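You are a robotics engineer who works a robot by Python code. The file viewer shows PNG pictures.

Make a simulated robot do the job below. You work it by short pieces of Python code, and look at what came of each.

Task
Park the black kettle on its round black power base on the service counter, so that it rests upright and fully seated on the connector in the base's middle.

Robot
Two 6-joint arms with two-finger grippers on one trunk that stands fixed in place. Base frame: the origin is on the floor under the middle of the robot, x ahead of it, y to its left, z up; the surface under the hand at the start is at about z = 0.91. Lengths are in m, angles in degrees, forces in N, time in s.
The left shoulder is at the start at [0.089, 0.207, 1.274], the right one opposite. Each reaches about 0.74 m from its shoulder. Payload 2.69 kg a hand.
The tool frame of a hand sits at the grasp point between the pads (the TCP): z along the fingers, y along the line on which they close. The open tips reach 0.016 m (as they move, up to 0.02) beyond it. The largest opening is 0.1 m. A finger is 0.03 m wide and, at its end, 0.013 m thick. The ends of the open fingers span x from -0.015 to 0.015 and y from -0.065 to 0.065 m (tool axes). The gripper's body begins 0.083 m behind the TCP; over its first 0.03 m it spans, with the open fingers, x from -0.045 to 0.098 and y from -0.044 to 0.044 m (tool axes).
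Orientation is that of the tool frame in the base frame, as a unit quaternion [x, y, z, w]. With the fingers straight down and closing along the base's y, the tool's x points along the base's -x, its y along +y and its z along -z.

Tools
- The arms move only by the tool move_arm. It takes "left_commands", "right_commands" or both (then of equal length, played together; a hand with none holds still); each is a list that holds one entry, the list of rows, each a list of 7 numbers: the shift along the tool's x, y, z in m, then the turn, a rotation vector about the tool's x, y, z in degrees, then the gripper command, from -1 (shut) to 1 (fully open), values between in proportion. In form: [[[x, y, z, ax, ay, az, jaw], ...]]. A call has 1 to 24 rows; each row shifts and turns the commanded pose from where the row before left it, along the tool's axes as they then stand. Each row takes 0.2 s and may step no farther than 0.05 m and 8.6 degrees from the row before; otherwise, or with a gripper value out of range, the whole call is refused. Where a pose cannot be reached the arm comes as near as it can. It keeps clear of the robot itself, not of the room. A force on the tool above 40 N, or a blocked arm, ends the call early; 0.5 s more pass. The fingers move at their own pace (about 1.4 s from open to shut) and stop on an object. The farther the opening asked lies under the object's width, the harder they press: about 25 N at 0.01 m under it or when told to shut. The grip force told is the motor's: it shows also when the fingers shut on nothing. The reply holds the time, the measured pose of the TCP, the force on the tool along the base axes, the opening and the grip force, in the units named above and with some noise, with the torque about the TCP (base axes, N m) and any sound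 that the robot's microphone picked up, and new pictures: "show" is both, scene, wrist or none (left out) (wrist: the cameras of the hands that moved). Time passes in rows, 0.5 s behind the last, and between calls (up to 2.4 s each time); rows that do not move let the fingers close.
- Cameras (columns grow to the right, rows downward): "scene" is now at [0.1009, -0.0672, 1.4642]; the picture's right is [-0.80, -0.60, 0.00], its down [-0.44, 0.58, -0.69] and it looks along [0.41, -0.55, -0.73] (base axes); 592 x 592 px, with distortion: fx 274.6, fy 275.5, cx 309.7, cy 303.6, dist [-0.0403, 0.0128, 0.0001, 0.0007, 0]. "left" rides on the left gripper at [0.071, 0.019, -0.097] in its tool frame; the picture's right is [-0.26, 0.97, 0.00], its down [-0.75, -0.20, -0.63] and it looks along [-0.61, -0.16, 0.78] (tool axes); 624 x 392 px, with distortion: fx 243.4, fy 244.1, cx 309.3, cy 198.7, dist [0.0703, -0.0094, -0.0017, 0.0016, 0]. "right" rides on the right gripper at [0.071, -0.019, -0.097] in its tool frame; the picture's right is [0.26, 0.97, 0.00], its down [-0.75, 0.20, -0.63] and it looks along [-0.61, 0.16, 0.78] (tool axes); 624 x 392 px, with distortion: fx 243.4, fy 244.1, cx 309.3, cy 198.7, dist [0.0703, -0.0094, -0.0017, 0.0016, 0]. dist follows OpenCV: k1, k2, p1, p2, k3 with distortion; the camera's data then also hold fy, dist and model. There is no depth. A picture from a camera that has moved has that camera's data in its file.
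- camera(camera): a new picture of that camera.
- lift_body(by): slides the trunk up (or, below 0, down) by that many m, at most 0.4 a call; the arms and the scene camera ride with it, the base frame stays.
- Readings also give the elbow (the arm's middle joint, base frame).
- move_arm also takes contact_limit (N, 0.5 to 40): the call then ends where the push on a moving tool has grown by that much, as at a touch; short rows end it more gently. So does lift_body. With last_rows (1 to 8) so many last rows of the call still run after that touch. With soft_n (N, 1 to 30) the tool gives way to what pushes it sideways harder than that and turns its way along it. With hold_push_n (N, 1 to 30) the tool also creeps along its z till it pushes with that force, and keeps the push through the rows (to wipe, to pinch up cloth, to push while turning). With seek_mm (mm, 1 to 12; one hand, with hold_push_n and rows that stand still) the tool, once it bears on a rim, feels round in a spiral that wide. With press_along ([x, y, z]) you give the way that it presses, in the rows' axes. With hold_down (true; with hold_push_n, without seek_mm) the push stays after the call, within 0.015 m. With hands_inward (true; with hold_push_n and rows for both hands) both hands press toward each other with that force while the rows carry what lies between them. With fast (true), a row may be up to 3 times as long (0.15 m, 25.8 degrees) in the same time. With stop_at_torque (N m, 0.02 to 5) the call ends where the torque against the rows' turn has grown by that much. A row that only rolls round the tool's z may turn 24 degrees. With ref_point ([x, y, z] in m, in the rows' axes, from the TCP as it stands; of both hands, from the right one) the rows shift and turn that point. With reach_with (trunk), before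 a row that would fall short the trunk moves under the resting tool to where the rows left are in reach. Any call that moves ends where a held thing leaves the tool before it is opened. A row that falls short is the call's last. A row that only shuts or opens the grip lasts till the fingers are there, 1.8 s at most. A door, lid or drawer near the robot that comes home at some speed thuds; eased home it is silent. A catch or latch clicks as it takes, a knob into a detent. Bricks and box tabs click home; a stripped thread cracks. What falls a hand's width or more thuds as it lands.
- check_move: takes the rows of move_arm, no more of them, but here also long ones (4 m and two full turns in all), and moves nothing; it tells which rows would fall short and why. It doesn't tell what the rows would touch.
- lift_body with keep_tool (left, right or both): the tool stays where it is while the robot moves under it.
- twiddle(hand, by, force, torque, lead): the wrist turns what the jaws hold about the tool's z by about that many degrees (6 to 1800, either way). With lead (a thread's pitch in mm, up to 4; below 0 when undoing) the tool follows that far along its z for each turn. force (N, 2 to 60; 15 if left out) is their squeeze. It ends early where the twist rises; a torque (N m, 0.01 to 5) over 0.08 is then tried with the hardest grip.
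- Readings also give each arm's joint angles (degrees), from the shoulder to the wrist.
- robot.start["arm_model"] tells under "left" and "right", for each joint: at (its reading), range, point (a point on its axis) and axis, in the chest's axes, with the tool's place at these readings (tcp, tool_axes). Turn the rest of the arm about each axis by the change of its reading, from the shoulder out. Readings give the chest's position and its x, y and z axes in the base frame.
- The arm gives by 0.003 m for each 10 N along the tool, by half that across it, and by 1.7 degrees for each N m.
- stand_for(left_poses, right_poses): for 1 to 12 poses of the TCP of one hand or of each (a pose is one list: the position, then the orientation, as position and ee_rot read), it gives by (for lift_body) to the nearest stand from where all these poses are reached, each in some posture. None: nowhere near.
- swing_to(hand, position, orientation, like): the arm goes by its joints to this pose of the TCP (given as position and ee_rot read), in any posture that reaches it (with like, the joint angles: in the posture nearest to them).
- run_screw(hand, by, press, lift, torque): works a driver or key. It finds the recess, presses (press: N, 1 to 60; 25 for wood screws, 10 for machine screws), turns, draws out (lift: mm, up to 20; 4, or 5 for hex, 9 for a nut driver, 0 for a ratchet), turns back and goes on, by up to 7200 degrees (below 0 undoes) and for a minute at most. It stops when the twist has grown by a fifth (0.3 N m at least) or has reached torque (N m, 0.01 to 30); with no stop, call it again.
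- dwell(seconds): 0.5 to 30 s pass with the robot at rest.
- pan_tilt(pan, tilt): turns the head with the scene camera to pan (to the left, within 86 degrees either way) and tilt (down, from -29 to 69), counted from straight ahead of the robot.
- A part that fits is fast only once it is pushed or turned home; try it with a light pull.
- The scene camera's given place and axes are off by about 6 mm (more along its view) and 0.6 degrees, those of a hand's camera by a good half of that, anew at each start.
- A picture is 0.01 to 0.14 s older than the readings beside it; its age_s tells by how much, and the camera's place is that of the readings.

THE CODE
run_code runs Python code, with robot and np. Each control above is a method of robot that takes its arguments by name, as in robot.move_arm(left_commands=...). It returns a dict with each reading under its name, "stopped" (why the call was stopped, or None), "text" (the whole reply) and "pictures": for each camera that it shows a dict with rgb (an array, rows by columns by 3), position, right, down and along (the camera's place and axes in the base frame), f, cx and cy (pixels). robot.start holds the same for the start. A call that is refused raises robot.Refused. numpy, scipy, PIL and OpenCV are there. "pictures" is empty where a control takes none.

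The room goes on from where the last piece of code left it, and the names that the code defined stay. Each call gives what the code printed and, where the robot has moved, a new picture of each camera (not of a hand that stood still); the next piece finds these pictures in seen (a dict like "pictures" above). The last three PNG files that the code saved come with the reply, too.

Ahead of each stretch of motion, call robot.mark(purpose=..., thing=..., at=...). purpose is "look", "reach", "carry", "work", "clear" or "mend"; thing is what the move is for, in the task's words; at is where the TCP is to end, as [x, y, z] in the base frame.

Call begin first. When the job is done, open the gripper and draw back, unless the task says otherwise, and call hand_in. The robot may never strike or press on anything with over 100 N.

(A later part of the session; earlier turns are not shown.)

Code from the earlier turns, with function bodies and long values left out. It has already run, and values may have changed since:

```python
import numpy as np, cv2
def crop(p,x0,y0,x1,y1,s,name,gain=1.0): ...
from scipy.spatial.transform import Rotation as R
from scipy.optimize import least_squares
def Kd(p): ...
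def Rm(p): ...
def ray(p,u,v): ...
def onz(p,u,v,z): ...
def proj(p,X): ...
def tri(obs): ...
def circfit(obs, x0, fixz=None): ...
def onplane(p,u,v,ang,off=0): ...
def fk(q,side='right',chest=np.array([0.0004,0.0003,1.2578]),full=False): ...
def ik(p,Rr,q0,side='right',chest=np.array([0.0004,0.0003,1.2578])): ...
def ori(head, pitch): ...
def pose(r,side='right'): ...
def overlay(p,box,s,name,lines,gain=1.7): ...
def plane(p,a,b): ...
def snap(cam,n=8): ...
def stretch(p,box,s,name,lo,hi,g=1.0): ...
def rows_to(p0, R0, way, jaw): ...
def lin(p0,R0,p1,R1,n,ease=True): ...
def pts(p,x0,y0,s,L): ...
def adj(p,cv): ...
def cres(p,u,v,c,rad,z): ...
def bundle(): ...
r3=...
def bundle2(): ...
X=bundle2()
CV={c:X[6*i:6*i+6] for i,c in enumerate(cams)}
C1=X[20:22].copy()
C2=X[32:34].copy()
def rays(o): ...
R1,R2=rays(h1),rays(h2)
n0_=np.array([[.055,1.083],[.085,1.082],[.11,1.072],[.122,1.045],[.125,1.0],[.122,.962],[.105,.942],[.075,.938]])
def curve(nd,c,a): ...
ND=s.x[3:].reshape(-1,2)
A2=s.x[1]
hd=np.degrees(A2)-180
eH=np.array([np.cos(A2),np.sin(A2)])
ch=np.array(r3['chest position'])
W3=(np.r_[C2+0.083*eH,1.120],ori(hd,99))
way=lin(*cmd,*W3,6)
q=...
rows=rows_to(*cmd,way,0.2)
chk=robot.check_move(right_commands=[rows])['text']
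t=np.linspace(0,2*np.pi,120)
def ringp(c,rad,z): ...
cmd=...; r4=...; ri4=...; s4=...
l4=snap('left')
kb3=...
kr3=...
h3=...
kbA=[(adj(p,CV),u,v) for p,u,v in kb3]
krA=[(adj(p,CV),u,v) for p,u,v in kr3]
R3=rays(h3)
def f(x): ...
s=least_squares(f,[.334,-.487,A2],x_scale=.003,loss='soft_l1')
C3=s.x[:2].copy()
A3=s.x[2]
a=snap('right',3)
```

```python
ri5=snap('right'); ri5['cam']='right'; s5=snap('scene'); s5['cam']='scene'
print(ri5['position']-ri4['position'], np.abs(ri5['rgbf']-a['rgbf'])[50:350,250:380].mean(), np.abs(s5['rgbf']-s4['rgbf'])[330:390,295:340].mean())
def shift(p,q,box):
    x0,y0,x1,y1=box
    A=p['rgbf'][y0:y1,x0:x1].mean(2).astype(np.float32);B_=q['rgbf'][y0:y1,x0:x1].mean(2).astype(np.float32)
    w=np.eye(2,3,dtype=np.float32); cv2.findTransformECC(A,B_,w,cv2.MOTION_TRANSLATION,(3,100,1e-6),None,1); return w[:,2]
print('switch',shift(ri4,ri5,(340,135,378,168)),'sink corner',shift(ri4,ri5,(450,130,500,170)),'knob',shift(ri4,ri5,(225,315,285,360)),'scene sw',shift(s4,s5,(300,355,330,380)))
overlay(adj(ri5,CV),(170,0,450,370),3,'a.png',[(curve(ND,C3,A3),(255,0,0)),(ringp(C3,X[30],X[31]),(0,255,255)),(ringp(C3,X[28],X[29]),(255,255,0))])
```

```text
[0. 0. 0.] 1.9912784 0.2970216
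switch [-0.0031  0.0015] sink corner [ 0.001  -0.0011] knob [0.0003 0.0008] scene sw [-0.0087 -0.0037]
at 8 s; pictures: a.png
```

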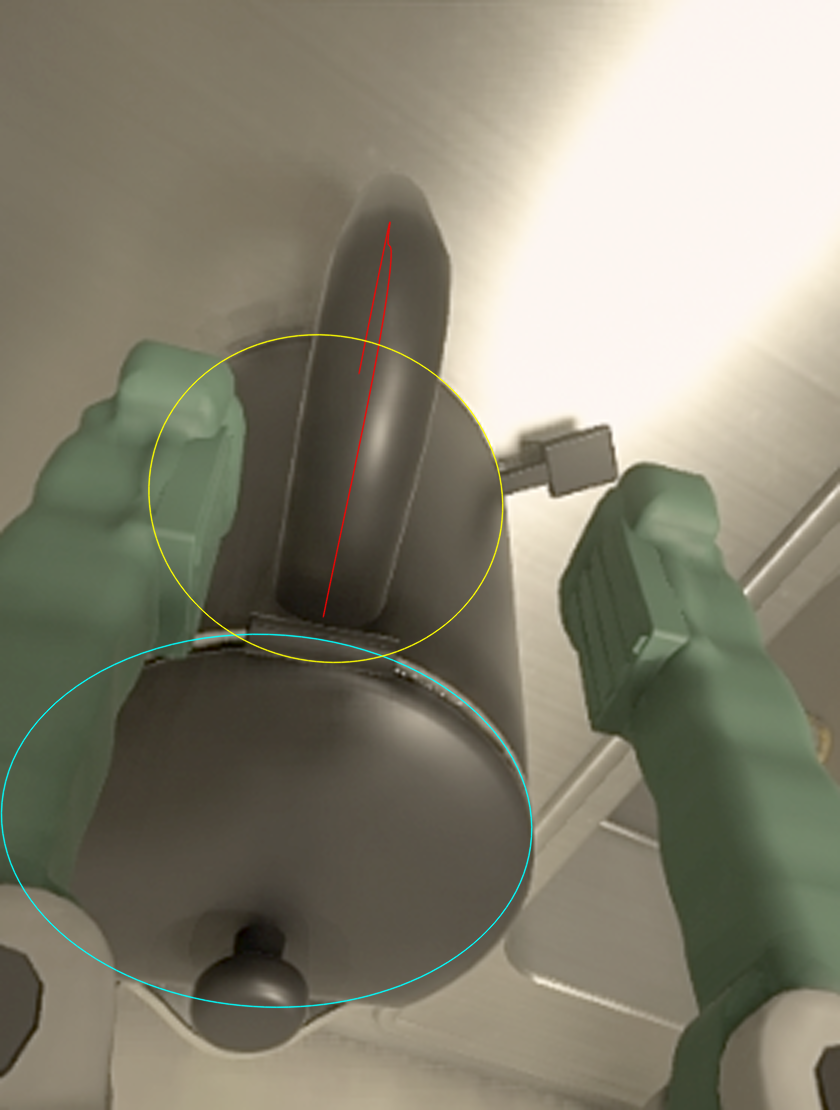

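```python
hd=np.degrees(A3)-180; eH=np.array([np.cos(A3),np.sin(A3)])
off=np.array([-0.0015,-0.001,-0.0005])
G=(np.r_[C3+0.0815*eH,1.076]-off,ori(hd,90))
way=lin(*cmd,*G,5)
for i,fr in enumerate([0.45,0.8,1,1,1]):
    p_=way[i][0].copy(); p_[:2]=cmd[0][:2]+(G[0][:2]-cmd[0][:2])*fr; way[i]=(p_,way[i][1])
q=np.array(r4['right_joint angles'])
for w in way:
    q,e=ik(*w,q,chest=ch); print(w[0].round(3),q.round(0),round(e,2))
rows=rows_to(*cmd,way,[0.2,0.2,0.1,0,-0.1])
chk=robot.check_move(right_commands=[rows])['text']; print(chk)
if chk.startswith('every row'):
    robot.mark(purpose="reach",thing="black kettle",at=G[0].tolist())
    r=robot.move_arm(right_commands=[rows],contact_limit=6); print(r['text']); r6=r; cmd=G
    ri6=snap('right'); s6=snap('scene'); ri6['cam']='right'; s6['cam']='scene'
    overlay(adj(ri6,CV),(150,0,450,392),3,'a.png',[(curve(ND,C3,A3),(255,0,0)),(ringp(C3,X[30],X[31]),(0,255,255)),(ringp(C3,X[28],X[29]),(255,255,0))])
    stretch(s6,(285,280,405,400),7,'b.png',3,200,1.9)
    print('scene sw',shift(s4,s6,(300,355,330,380)))
```

```text
[ 0.264 -0.438  1.113] [ -19.   92.    0.  100.  -86.   78. -146.] 0.0
[ 0.264 -0.443  1.104] [ -21.   92.    0.  100.  -88.   75. -146.] 0.0
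[ 0.265 -0.446  1.093] [ -22.   91.    0.  101.  -90.   72. -146.] 0.0
[ 0.265 -0.446  1.083] [ -23.   89.    0.  102.  -93.   70. -145.] 0.0
[ 0.265 -0.446  1.076] [ -23.   88.    0.  103.  -95.   68. -144.] 0.0
every row is in reach
time_s: 9.8
left_position: [0.524, -0.06, 1.2443]
left_ee_rot: [0.0, 1.0, 0.0, 0.0]
left_force: [0.3, 0.2, -0.6]
left_torque: [-0.01, -0.01, -0.01]
left_grip_width: 0.0998
left_gripper_force: 0.0
left_joint angles: [86.3, -5.7, 0.0, 36.1, -164.0, 115.0, -149.4]
left_elbow: [0.3547, 0.0971, 1.3742]
right_position: [0.2641, -0.4469, 1.0765]
right_ee_rot: [0.256, 0.967, -0.001, -0.003]
right_force: [-0.1, 0.3, -0.4]
right_torque: [-0.04, -0.01, 0.01]
right_grip_width: 0.045
right_gripper_force: 0.0
right_joint angles: [-23.2, 88.5, 0.0, 102.8, -95.3, 68.6, -143.9]
right_elbow: [0.0526, -0.4984, 1.3669]
right joints allow a turn about the tool's z of: [310.0, -20.0]
trunk travel left (down, up): [-0.935, 0.005]
chest position: [0.001, 0.0005, 1.3806]
chest axes: [[1.0, 0.0, -0.0001], [0.0, 1.0, 0.0004], [0.0001, -0.0004, 1.0]]
head pan, tilt: [-52.9, 46.7]
scene sw [-0.0417  0.0078]
at 10 s; pictures: scene, right, a.png, b.png
```

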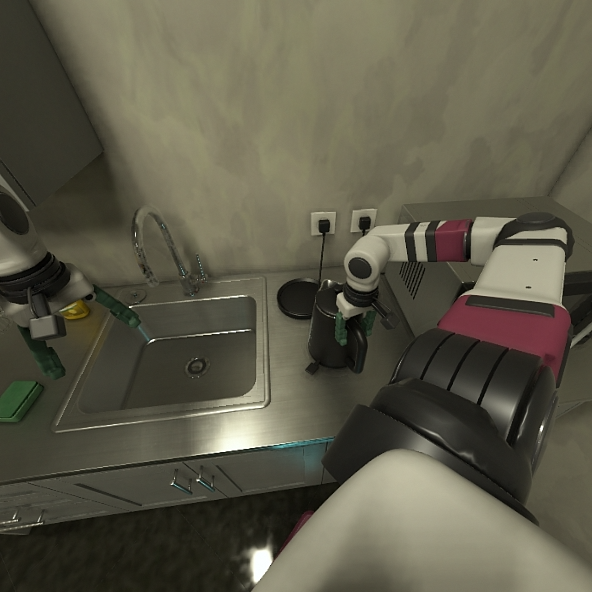

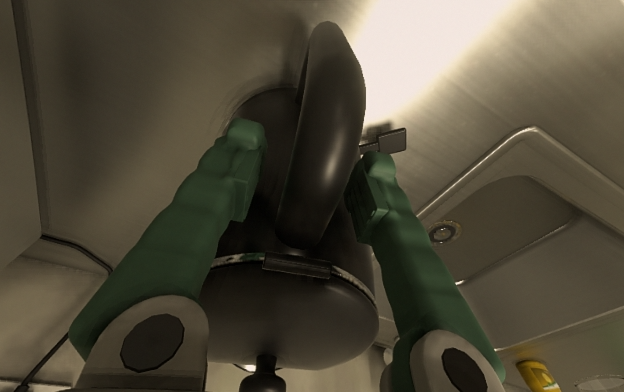

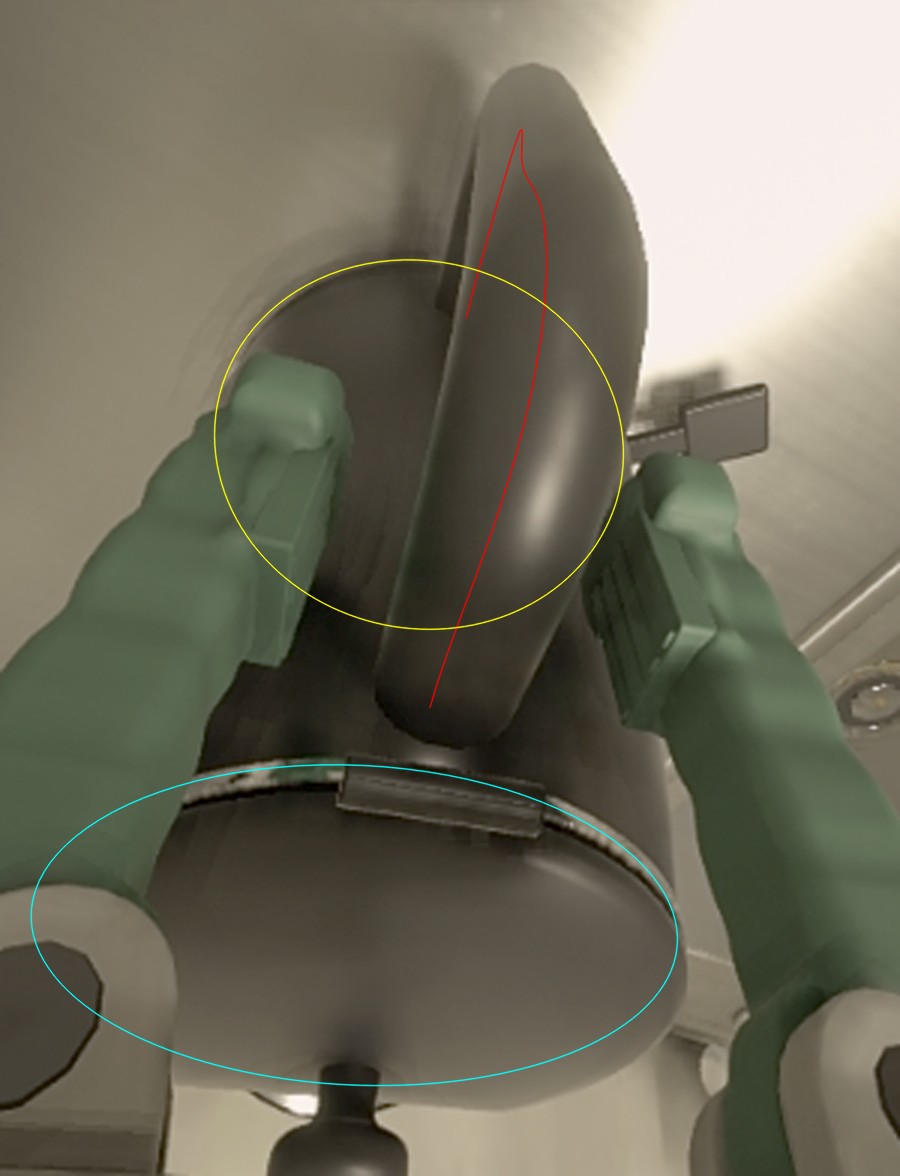

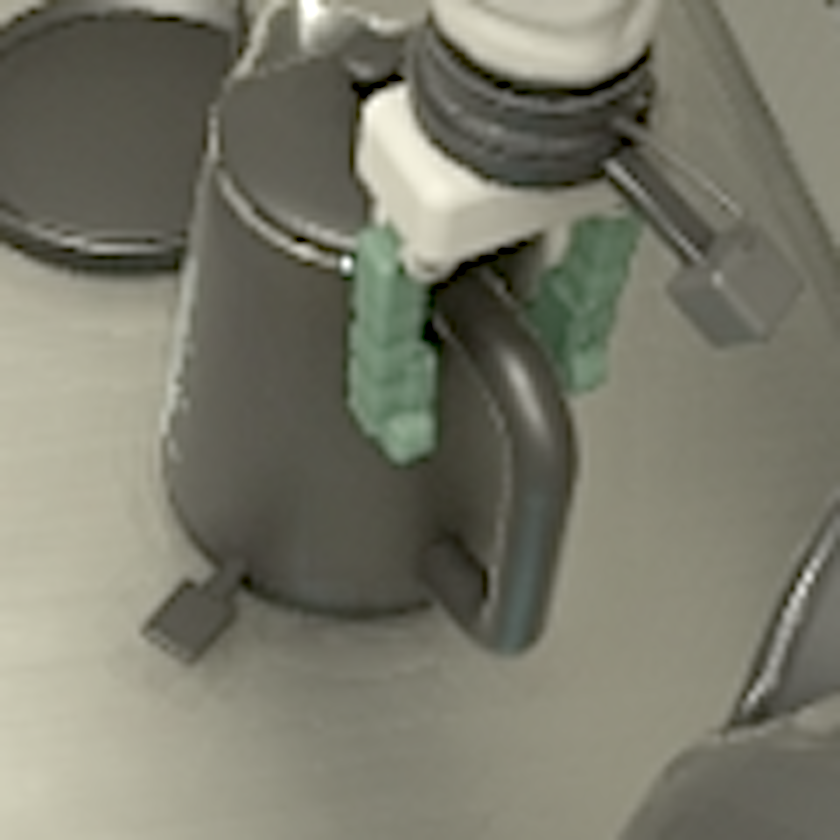

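```python
h6=pts(ri6,150,0,3,[(380,670),(400,570),(430,450),(460,300),(480,115),(530,64),(575,90),(632,200),(648,280),(635,400),(600,530),(550,640),(510,725)])+pts(s6,285,280,7,[(440,322),(490,390),(510,460),(503,550),(510,300),(555,365),(578,450),(565,540),(545,625),(510,658)])
R6=rays(h6)
def f(x):
    nd=x[1:].reshape(-1,2); out=[]
    for RR,c,a in[(R1,C1,np.radians(147.2)),(R2,C2,A2),(R3+R6,C3,A3)]:
        cu=curve(nd,c,a)
        for o,d in RR:
            dd=np.linalg.norm(np.cross(cu-o,d),axis=1); i=dd.argmin(); out.append((dd[i]-x[0])*1000*min(1,0.25/np.linalg.norm(cu[i]-o)))
    return np.r_[out,((nd-n0_)/0.012).ravel()]
s=least_squares(f,np.r_[.012,ND.ravel()],x_scale=.003,loss='soft_l1'); print(s.x[0],s.x[1:].reshape(-1,2),s.fun[-39:-16].round(1))
ND=s.x[1:].reshape(-1,2)
zbar=ND[1,1]; print('bar in tool z',pose(r6)[0][2]-zbar)
if -0.016<pose(r6)[0][2]-zbar<0.005:
    robot.mark(purpose="reach",thing="black kettle",at=G[0].tolist())
    r=robot.move_arm(right_commands=[[[0,0,0,0,0,0,-1]]]); print(r['text']); r7=r
    ri7=snap('right'); s7=snap('scene'); ri7['cam']='right'; s7['cam']='scene'
    overlay(adj(ri7,CV),(150,0,450,392),3,'a.png',[(curve(ND,C3,A3),(255,0,0)),(ringp(C3,X[30],X[31]),(0,255,255)),(ringp(C3,X[28],X[29]),(255,255,0))])
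    print('scene sw',shift(s4,s7,(300,355,330,380)))
```

```text
0.011320867083386062 [[0.0543 1.0855]
 [0.0829 1.0912]
 [0.1166 1.0822]
 [0.1244 1.0443]
 [0.126  0.9965]
 [0.1232 0.9665]
 [0.1038 0.9459]
 [0.0998 0.9398]] [-1.3 -0.5 -0.7 -0.7 -1.9 -0.5  0.7  0.2  0.6  0.8  1.2  0.6  1.1  0.7
  0.2 -0.1 -1.1 -0.7 -0.4 -0.3  0.   0.   0.6]
bar in tool z -0.014702679209603664
time_s: 11.1
left_position: [0.5241, -0.0599, 1.2442]
left_ee_rot: [0.0, 1.0, 0.0, 0.0]
left_force: [0.3, 0.0, 0.7]
left_mean force: [0.08, 0.05, 0.07]
left_torque: [0.03, -0.02, 0.03]
left_grip_width: 0.0998
left_gripper_force: 0.0
left_joint angles: [86.3, -5.7, 0.0, 36.1, -164.0, 115.0, -149.4]
left_elbow: [0.3547, 0.0971, 1.3742]
right_position: [0.2657, -0.4479, 1.0746]
right_ee_rot: [0.255, 0.967, -0.001, -0.003]
right_force: [-3.2, 0.1, 0.9]
right_mean force: [-0.23, 0.24, 0.0]
right_torque: [-0.2, -0.16, -0.04]
right_grip_width: 0.0103
right_gripper_force: 24.6
right_joint angles: [-22.9, 88.1, 0.0, 102.7, -95.6, 69.1, -143.9]
right_elbow: [0.0526, -0.5001, 1.3661]
right joints allow a turn about the tool's z of: [310.0, -20.0]
trunk travel left (down, up): [-0.935, 0.005]
chest position: [0.0011, 0.0006, 1.3805]
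chest axes: [[1.0, 0.0, -0.0002], [0.0, 1.0, 0.0003], [0.0002, -0.0003, 1.0]]
head pan, tilt: [-52.9, 46.7]
scene sw [-0.1583 -0.0769]
at 11 s; pictures: scene, right, a.png
```

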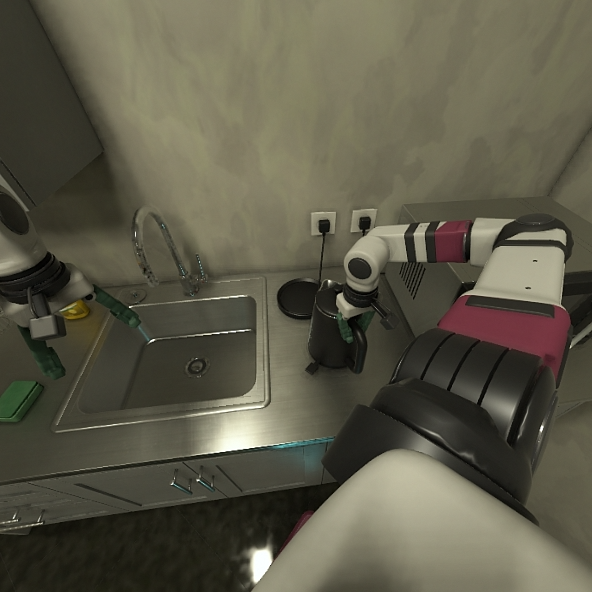

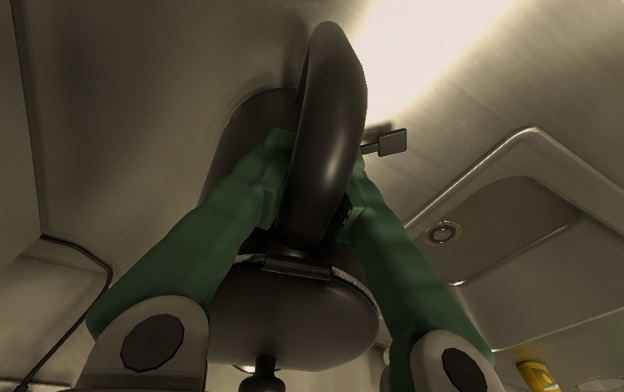

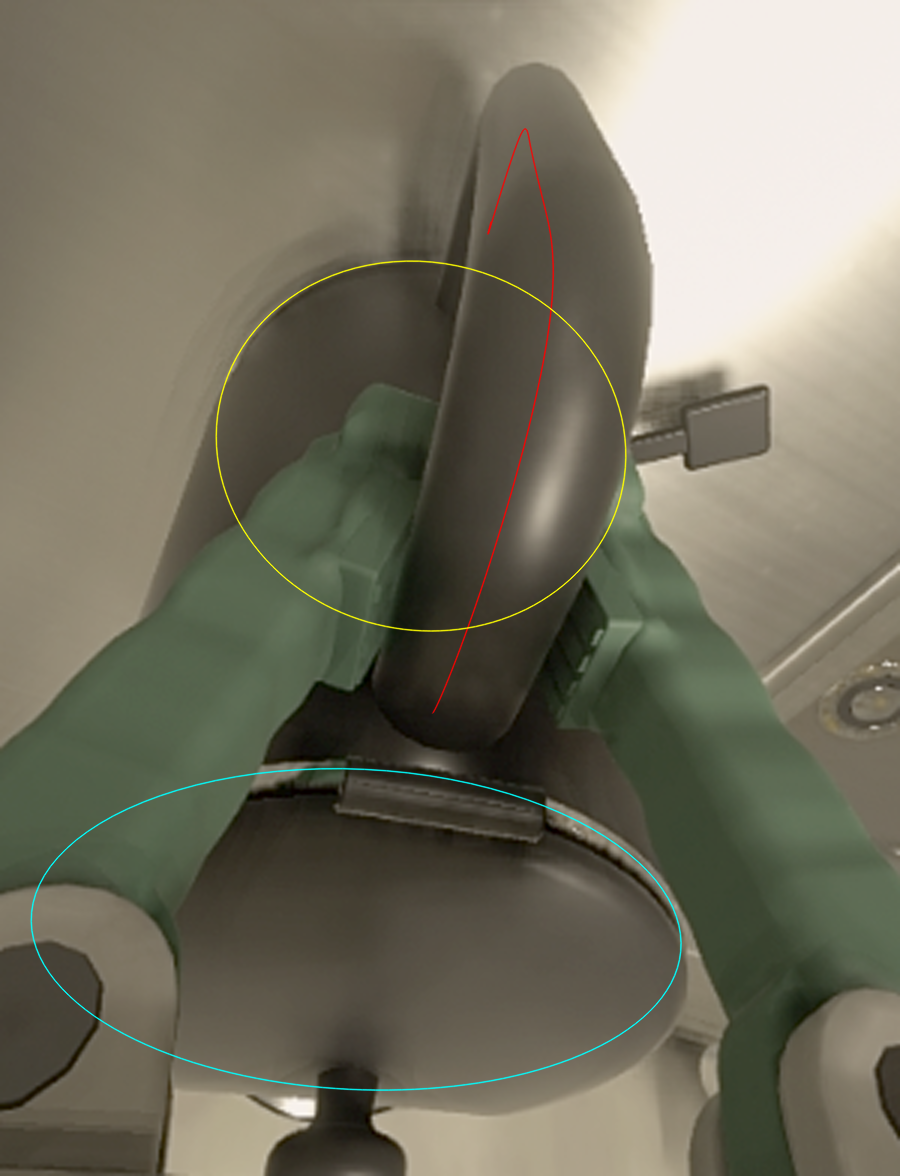

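```python
fw=-np.r_[eH,0]
way=[(G[0]+fw*a+[0,0,b],G[1]) for a,b in[(0,0.004),(0.001,0.010),(0.005,0.018),(0.011,0.026),(0.018,0.032)]]
q=np.array(r7['right_joint angles'])
for w in way:
    q,e=ik(*w,q,chest=ch); print(w[0].round(3),q.round(0),round(e,2))
rows=rows_to(*cmd,way,-1)
chk=robot.check_move(right_commands=[rows])['text']; print(chk)
if chk.startswith('every row'):
    robot.mark(purpose="carry",thing="black kettle",at=way[-1][0].tolist())
    r=robot.move_arm(right_commands=[rows]); print(r['text']); r8=r; cmd=way[-1]
    ri8=snap('right'); s8=snap('scene'); ri8['cam']='right'; s8['cam']='scene'
    print('in hand: switch',shift(ri7,ri8,(381,132,404,152)),'hinge',shift(ri7,ri8,(255,245,340,290)),'knob',shift(ri7,ri8,(235,365,290,392)))
    stretch(s8,(265,260,395,395),7,'b.png',3,200,1.9)
```

```text
[ 0.265 -0.446  1.08 ] [ -24.   90.    0.  103.  -94.   67. -144.] 0.0
[ 0.266 -0.447  1.086] [ -25.   92.    0.  103.  -92.   66. -144.] 0.0
[ 0.269 -0.449  1.094] [ -26.   94.    0.  103.  -90.   65. -145.] 0.0
[ 0.274 -0.452  1.102] [ -25.   96.    0.  102.  -88.   65. -146.] 0.0
[ 0.28  -0.455  1.108] [ -23.   96.    0.  100.  -87.   67. -147.] 0.0
every row is in reach
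time_s: 12.6
left_position: [0.5249, -0.0615, 1.2441]
left_ee_rot: [0.0, 1.0, 0.001, -0.001]
left_force: [-0.5, -0.2, 0.4]
left_torque: [-0.02, -0.02, 0.03]
left_grip_width: 0.0998
left_gripper_force: 0.0
left_joint angles: [86.8, -5.6, 0.0, 35.8, -163.8, 115.1, -149.3]
left_elbow: [0.3524, 0.0973, 1.3738]
right_position: [0.2787, -0.4579, 1.1072]
right_ee_rot: [0.255, 0.967, 0.001, -0.003]
right_force: [-0.5, 0.2, -8.6]
right_torque: [0.11, 0.29, 0.02]
right_grip_width: 0.0101
right_gripper_force: 25.5
right_joint angles: [-25.1, 98.0, 0.0, 100.4, -84.9, 65.0, -147.0]
right_elbow: [0.067, -0.498, 1.4124]
right joints allow a turn about the tool's z of: [310.0, -20.0]
trunk travel left (down, up): [-0.935, 0.005]
chest position: [0.0016, -0.0028, 1.3766]
chest axes: [[1.0, 0.0, -0.0012], [0.0, 1.0, 0.0019], [0.0012, -0.0019, 1.0]]
head pan, tilt: [-52.9, 46.7]
Traceback (most recent call last):
  File "code28", line 13, in <module>
    print('in hand: switch',shift(ri7,ri8,(381,132,404,152)),'hinge',shift(ri7,ri8,(255,245,340,290)),'knob',shift(ri7,ri8,(235,365,290,392)))
                            ~~~~~^^^^^^^^^^^^^^^^^^^^^^^^^^^
  File "code25", line 7, in shift
    w=np.eye(2,3,dtype=np.float32); cv2.findTransformECC(A,B_,w,cv2.MOTION_TRANSLATION,(3,100,1e-6),None,1); return w[:,2]
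                                    ~~~~~~~~~~~~~~~~~~~~^^^^^^^^^^^^^^^^^^^^^^^^^^^^^^^^^^^^^^^^^^^^^^^^^^^
cv2.error: OpenCV(4.12.0) /io/opencv/modules/video/src/ecc.cpp:589: error: (-7:Iterations do not converge) The algorithm stopped before its convergence. The correlation is going to be minimized. Images may be uncorrelated or non-overlapped in function 'findTransformECC'
at 13 s; pictures: scene, right
```

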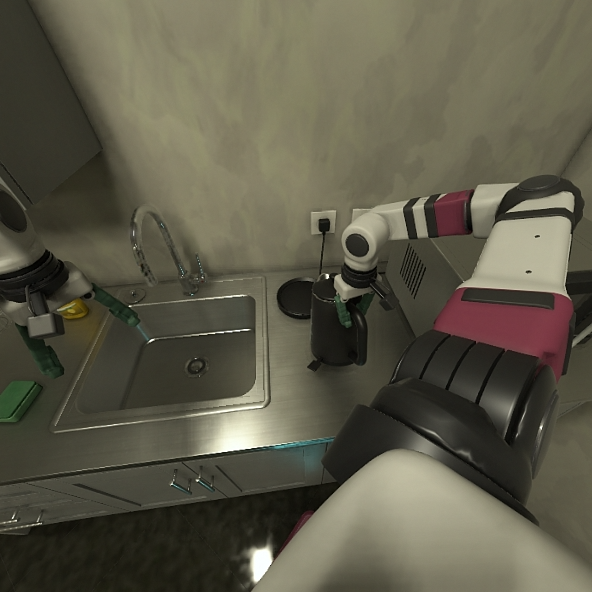

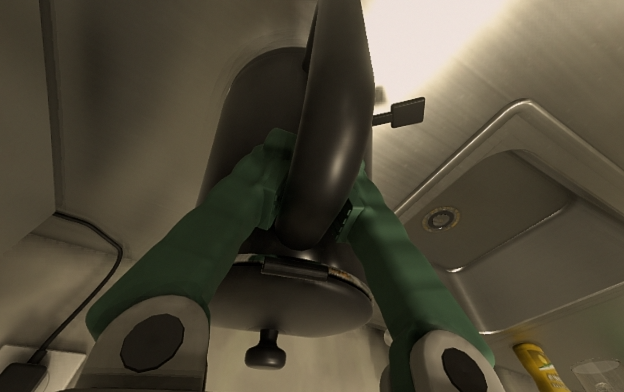

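```python
stretch(ri8,(180,0,450,380),3,'a.png',3,200,1.9)
stretch(s8,(265,260,395,395),7,'b.png',3,200,1.9)
l8=snap('left'); l8['cam']='left'
stretch(l8,(0,0,160,210),5,'c.png',3,150,1.9)
```

```text
at 13 s; pictures: a.png, b.png, c.png
```

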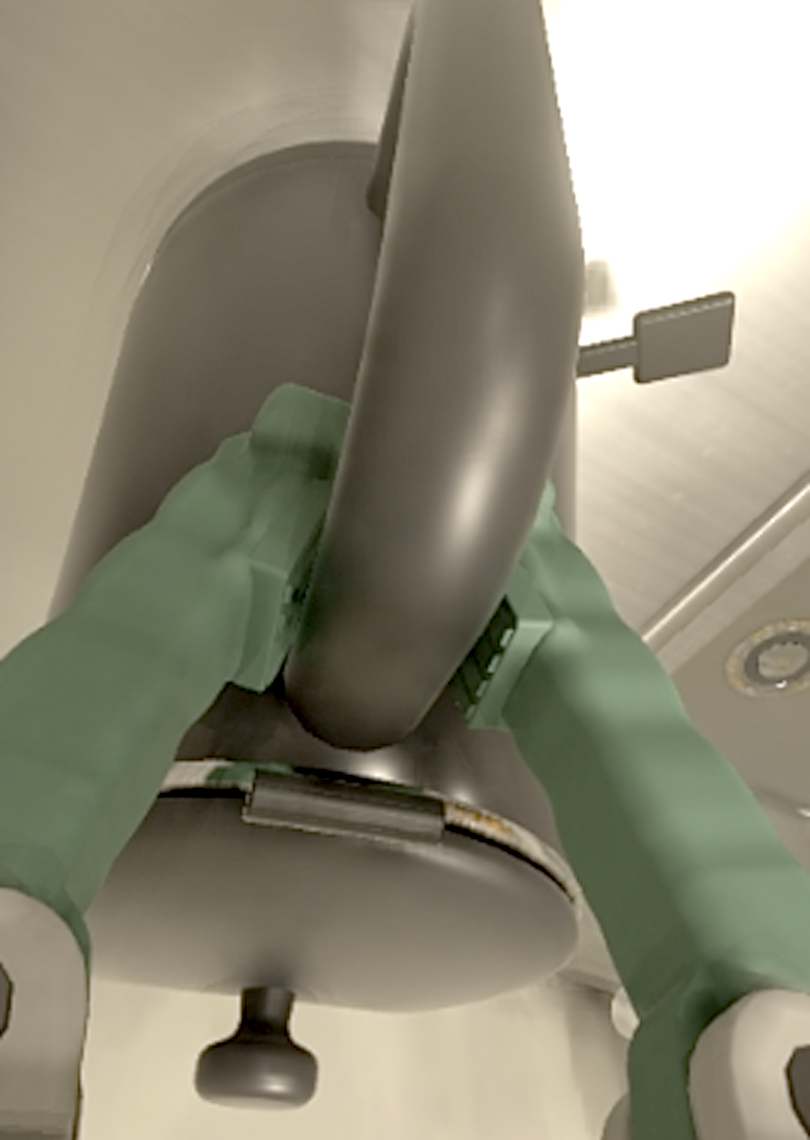

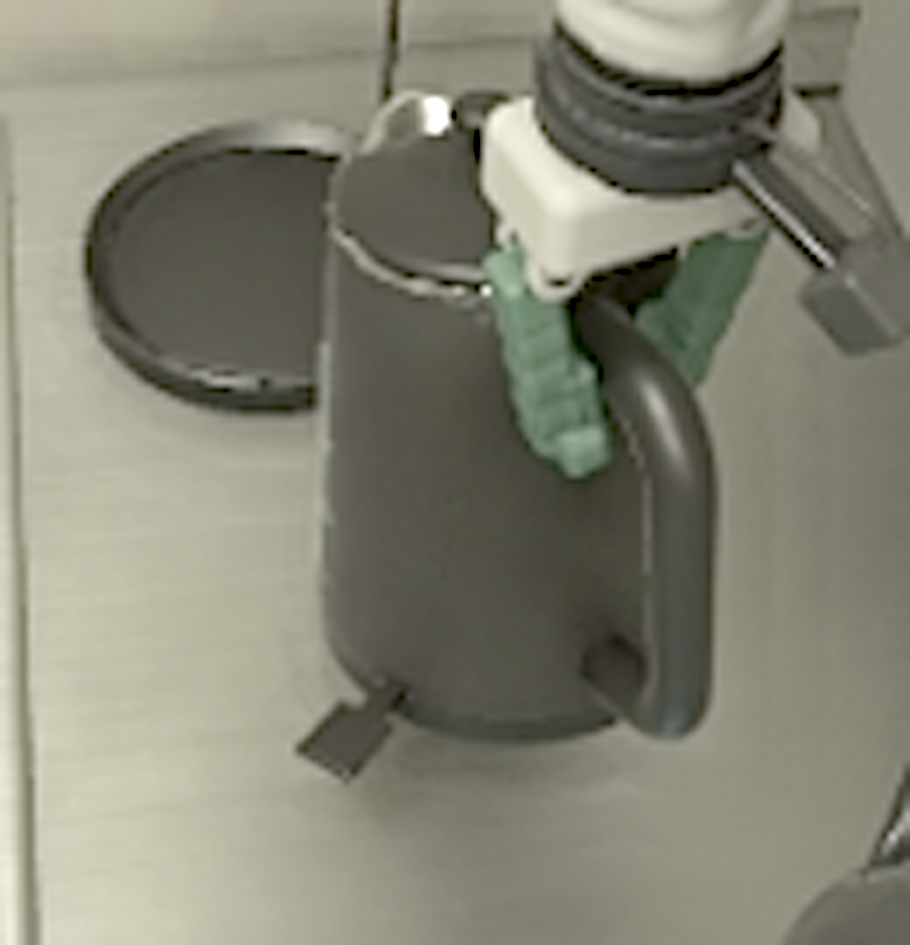

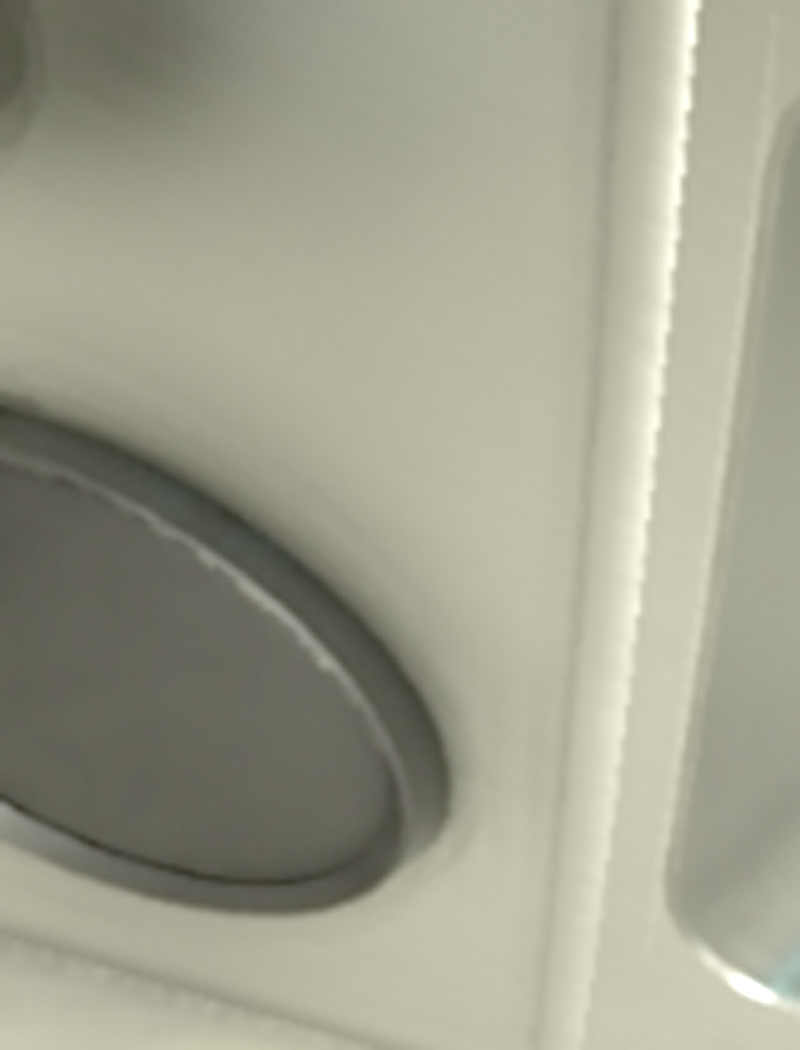

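```python
ZB=X[29]; RB=X[28]; RR_=X[30]; HR=X[31]-ZB
K3=(np.r_[C3,ZB],R.from_euler('z',A3).as_matrix())
def tok(P,K): return K[1].T@(P-K[0])
def triA(o): return tri([(adj(p,CV),u,v) for p,u,v in o])
hA,e1=triA(pts(ri6,150,0,3,[(336,806)])+pts(ri4,220,40,4,[(128,708)])); hB,e2=triA(pts(ri6,150,0,3,[(539,837)])+pts(ri4,220,40,4,[(325,737)]))
sw,e3=triA(pts(ri7,150,0,3,[(727,427)])+pts(ri4,220,40,4,[(575,454)])+pts(s4,265,260,7,[(330,762)]))
feat={'hA':tok(hA,K3),'hB':tok(hB,K3),'sw':tok(sw,K3)}; print(feat,e1,e2,e3)
tt=np.linspace(0,2*np.pi,1500)
cb=np.stack([RB*np.cos(tt),RB*np.sin(tt),0*tt],1); cr=np.stack([RR_*np.cos(tt),RR_*np.sin(tt),HR+0*tt],1)
hc=curve(ND,[0,0],0)-[0,0,ZB]
def polyd(uv,q):
    i=np.linalg.norm(uv-q,axis=1).argmin(); i=min(max(i,1),len(uv)-2); d=uv[i+1]-uv[i-1]; d/=np.linalg.norm(d); e=q-uv[i]; return e[0]*d[1]-e[1]*d[0]
def kfit(K0,bot,ring,hand,ptsf,wall=[]):
    AD={}
    def A(p):
        if id(p) not in AD: AD[id(p)]=adj(p,CV)
        return AD[id(p)]
    RH=rays(hand); RW=rays(wall)
    def mk(x): return (K0[0]+x[:3],R.from_rotvec(x[3:]).as_matrix()@K0[1])
    def f(x):
        o,M=mk(x); out=[]; c={}
        for nm,cc,obs,w in(('b',cb,bot,1),('r',cr,ring,.5)):
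            for p,u,v in obs:
                if (nm,id(p)) not in c: c[nm,id(p)]=proj(A(p),cc@M.T+o)
                out.append(w*polyd(c[nm,id(p)],np.array([u,v])))
        cu=hc@M.T+o
        for oo,d in RH: out.append((np.linalg.norm(np.cross(cu-oo,d),axis=1).min()-0.0114)*600)
        for k,(p,u,v) in ptsf: out+=list(proj(A(p),M@feat[k]+o)[0]-[u,v])
        return np.array(out)
    s=least_squares(f,np.zeros(6),x_scale=[.003]*3+[.02]*3,loss='soft_l1',diff_step=None); K=mk(s.x)
    low=(cb@K[1].T+K[0]); 
    print('origin',K[0],'axis',K[1][:,2],'tilt %.1f'%np.degrees(np.arccos(K[1][2,2])),'heading %.1f'%np.degrees(np.arctan2(K[1][1,0],K[1][0,0])),'lowest',low[low[:,2].argmin()]); print(s.fun.round(1))
    return K
def kdraw(K): return [(cb@K[1].T+K[0],(255,255,0)),(cr@K[1].T+K[0],(0,255,255)),(hc@K[1].T+K[0],(255,0,0))]
K0=(K3[0]+[-.01,.005,.015],R.from_rotvec(np.radians(11)*np.array([eH[1],-eH[0],0])).as_matrix()@K3[1]); print(K0[1][:,2])
K8=kfit(K0,pts(ri8,180,0,3,[(170,228),(220,178),(290,148),(360,141)])+pts(s8,265,260,7,[(345,680),(420,722),(480,738),(540,739),(600,725)]),
  pts(ri8,180,0,3,[(175,777),(230,773),(470,819),(520,843),(560,878)])+pts(s8,265,260,7,[(345,242),(390,275),(450,292)]),
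  pts(ri8,180,0,3,[(413,15),(385,220),(355,400),(320,550),(290,660),(542,10),(580,230),(572,390),(520,560),(440,695)])+pts(s8,265,260,7,[(650,470),(650,620),(716,480),(712,650),(675,740),(690,385)]),
  [('hA',pts(ri8,180,0,3,[(243,820)])[0]),('hB',pts(ri8,180,0,3,[(441,843)])[0]),('sw',pts(ri8,180,0,3,[(684,339)])[0]),('sw',pts(s8,265,260,7,[(343,740)])[0])])
overlay(adj(ri8,CV),(180,0,450,380),3,'a.png',kdraw(K8)); overlay(adj(s8,CV),(265,260,395,395),7,'b.png',kdraw(K8))
print('TCP in kettle frame',tok(pose(r7)[0],K3),tok(pose(r8)[0],K8))
```

```text
{'hA': array([0.0595, 0.0131, 0.1982]), 'hB': array([ 0.0618, -0.0143,  0.2001]), 'sw': array([ 0.057 , -0.0979,  0.0169])} [array([-0.5,  0. ]), array([ 0.4, -0. ])] [array([-1.3,  0.3]), array([ 1. , -0.3])] [array([ 0.1, -0.9]), array([-0.1, -0.5]), array([-0.3, -0.5])]
[ 0.166  -0.0941  0.9816]
origin [ 0.3184 -0.4781  0.9346] axis [ 0.175  -0.1077  0.9787] tilt 11.9 heading 150.5 lowest [ 0.3848 -0.519   0.9182]
[ 0.4  0.2  0.1 -0.6 -0.5  0.2 -0.1 -0.1 -0.   1.1  0.5  0.7  0.7  0.8
 -0.  -0.1 -0.1 -0.5  0.2  0.  -0.  -0.1 -0.  -0.   0.1  0.3 -0.1 -1.
 -1.  -0.7 -0.5  0.5 -0.8  0.9 -0.1 -1.5  4.1  0.5  0.2 -0.2 -0. ]
TCP in kettle frame [ 0.079  -0.0005  0.1622] [0.079  0.0008 0.1598]
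at 13 s; pictures: a.png, b.png
```

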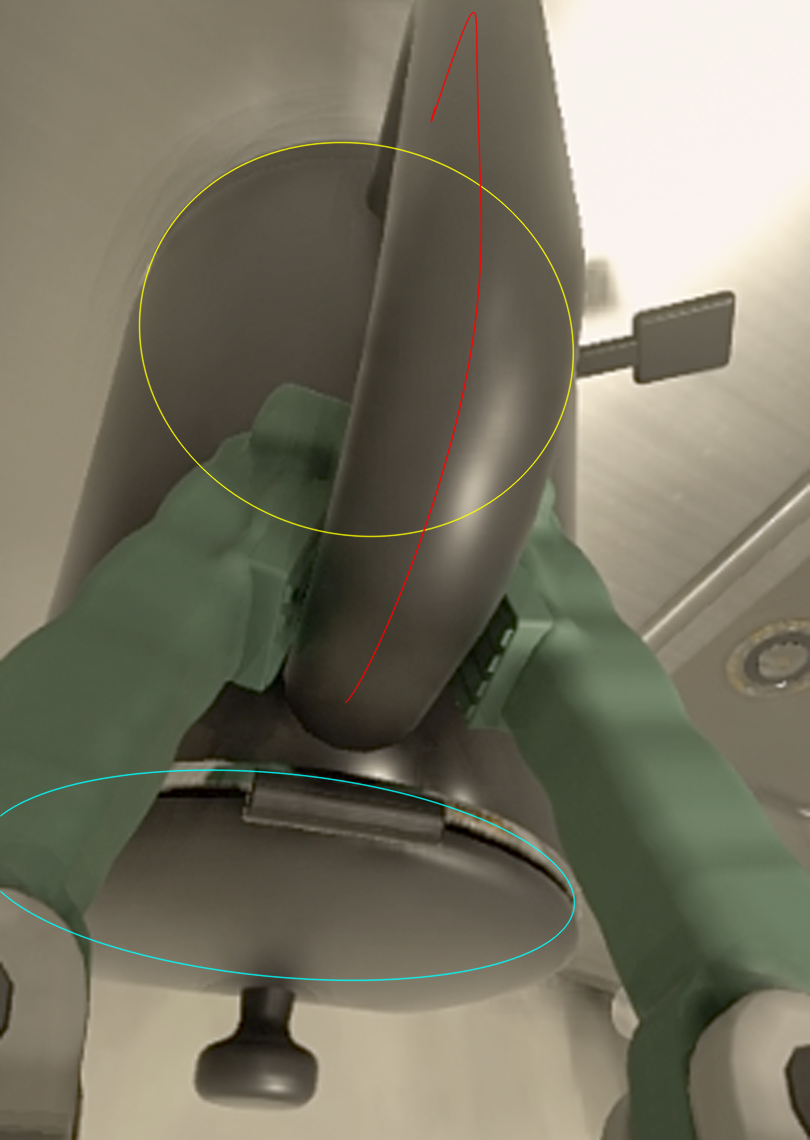

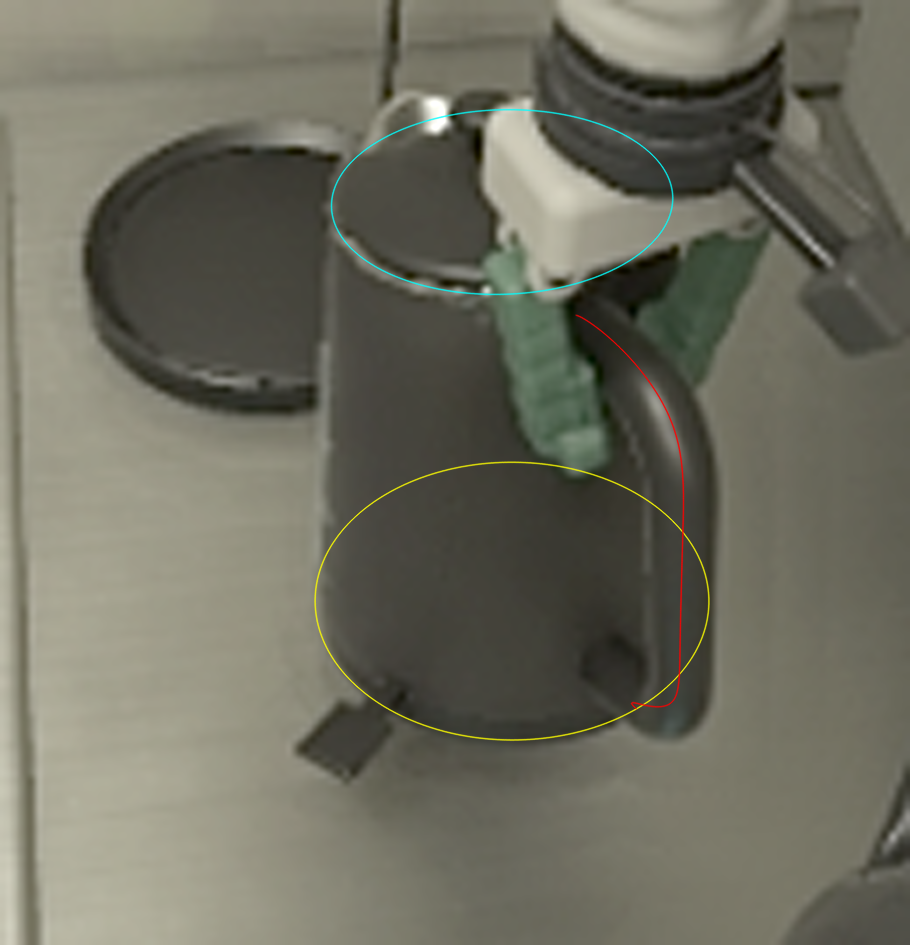

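```python
ch=np.array(r8['chest position'])
T=(np.array([0.308,-0.460,1.107]),ori(-34,80))
way=lin(*cmd,*T,5)
q=np.array(r8['right_joint angles'])
for w in way:
    q,e=ik(*w,q,chest=ch); print(w[0].round(3),q.round(0),round(e,2))
rows=rows_to(*cmd,way,-1)
rows+= [[0,0,0,0,0,0,-1]]*0
chk=robot.check_move(right_commands=[rows])['text']; print(chk)
if chk.startswith('every row'):
    robot.mark(purpose="carry",thing="black kettle",at=way[-1][0].tolist())
    r=robot.move_arm(right_commands=[rows]); print(r['text']); r9=r; cmd=way[-1]
    ri9=snap('right'); s9=snap('scene'); ri9['cam']='right'; s9['cam']='scene'
    stretch(ri9,(180,0,450,380),3,'a.png',3,200,1.9)
    stretch(s9,(265,260,395,395),7,'b.png',3,200,1.9)
    l9=snap('left'); l9['cam']='left'
    stretch(l9,(0,0,160,210),5,'c.png',3,150,1.9)
```

```text
[ 0.285 -0.456  1.108] [ -24.   98.    0.  102.  -87.   64. -144.] 0.0
[ 0.291 -0.457  1.108] [ -24.   98.    0.  103.  -89.   63. -142.] 0.0
[ 0.298 -0.458  1.108] [ -23.   97.    0.  103.  -92.   62. -139.] 0.0
[ 0.304 -0.459  1.107] [ -22.   97.    0.  104.  -94.   61. -136.] 0.0
[ 0.308 -0.46   1.107] [ -22.   96.    0.  105.  -96.   61. -134.] 0.0
every row is in reach
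time_s: 14.0
left_position: [0.5249, -0.0612, 1.244]
left_ee_rot: [0.0, 1.0, 0.001, -0.001]
left_force: [0.4, -0.1, -0.4]
left_torque: [0.01, -0.03, 0.01]
left_grip_width: 0.0998
left_gripper_force: 0.1
left_joint angles: [86.8, -5.6, 0.0, 35.8, -163.8, 115.1, -149.4]
left_elbow: [0.3524, 0.0973, 1.3738]
right_position: [0.307, -0.4614, 1.1068]
right_ee_rot: [0.288, 0.954, -0.022, 0.078]
right_force: [0.2, 0.3, -9.3]
right_torque: [0.19, 0.35, 0.0]
right_grip_width: 0.0101
right_gripper_force: 25.3
right_joint angles: [-22.5, 96.8, 0.0, 103.5, -94.4, 60.2, -135.6]
right_elbow: [0.0699, -0.4992, 1.4082]
right joints allow a turn about the tool's z of: [300.0, -30.0]
trunk travel left (down, up): [-0.935, 0.005]
chest position: [0.0016, -0.0025, 1.3767]
chest axes: [[1.0, 0.0, -0.0012], [0.0, 1.0, 0.0016], [0.0012, -0.0016, 1.0]]
head pan, tilt: [-52.9, 46.7]
at 14 s; pictures: scene, right, a.png, b.png, c.png
```

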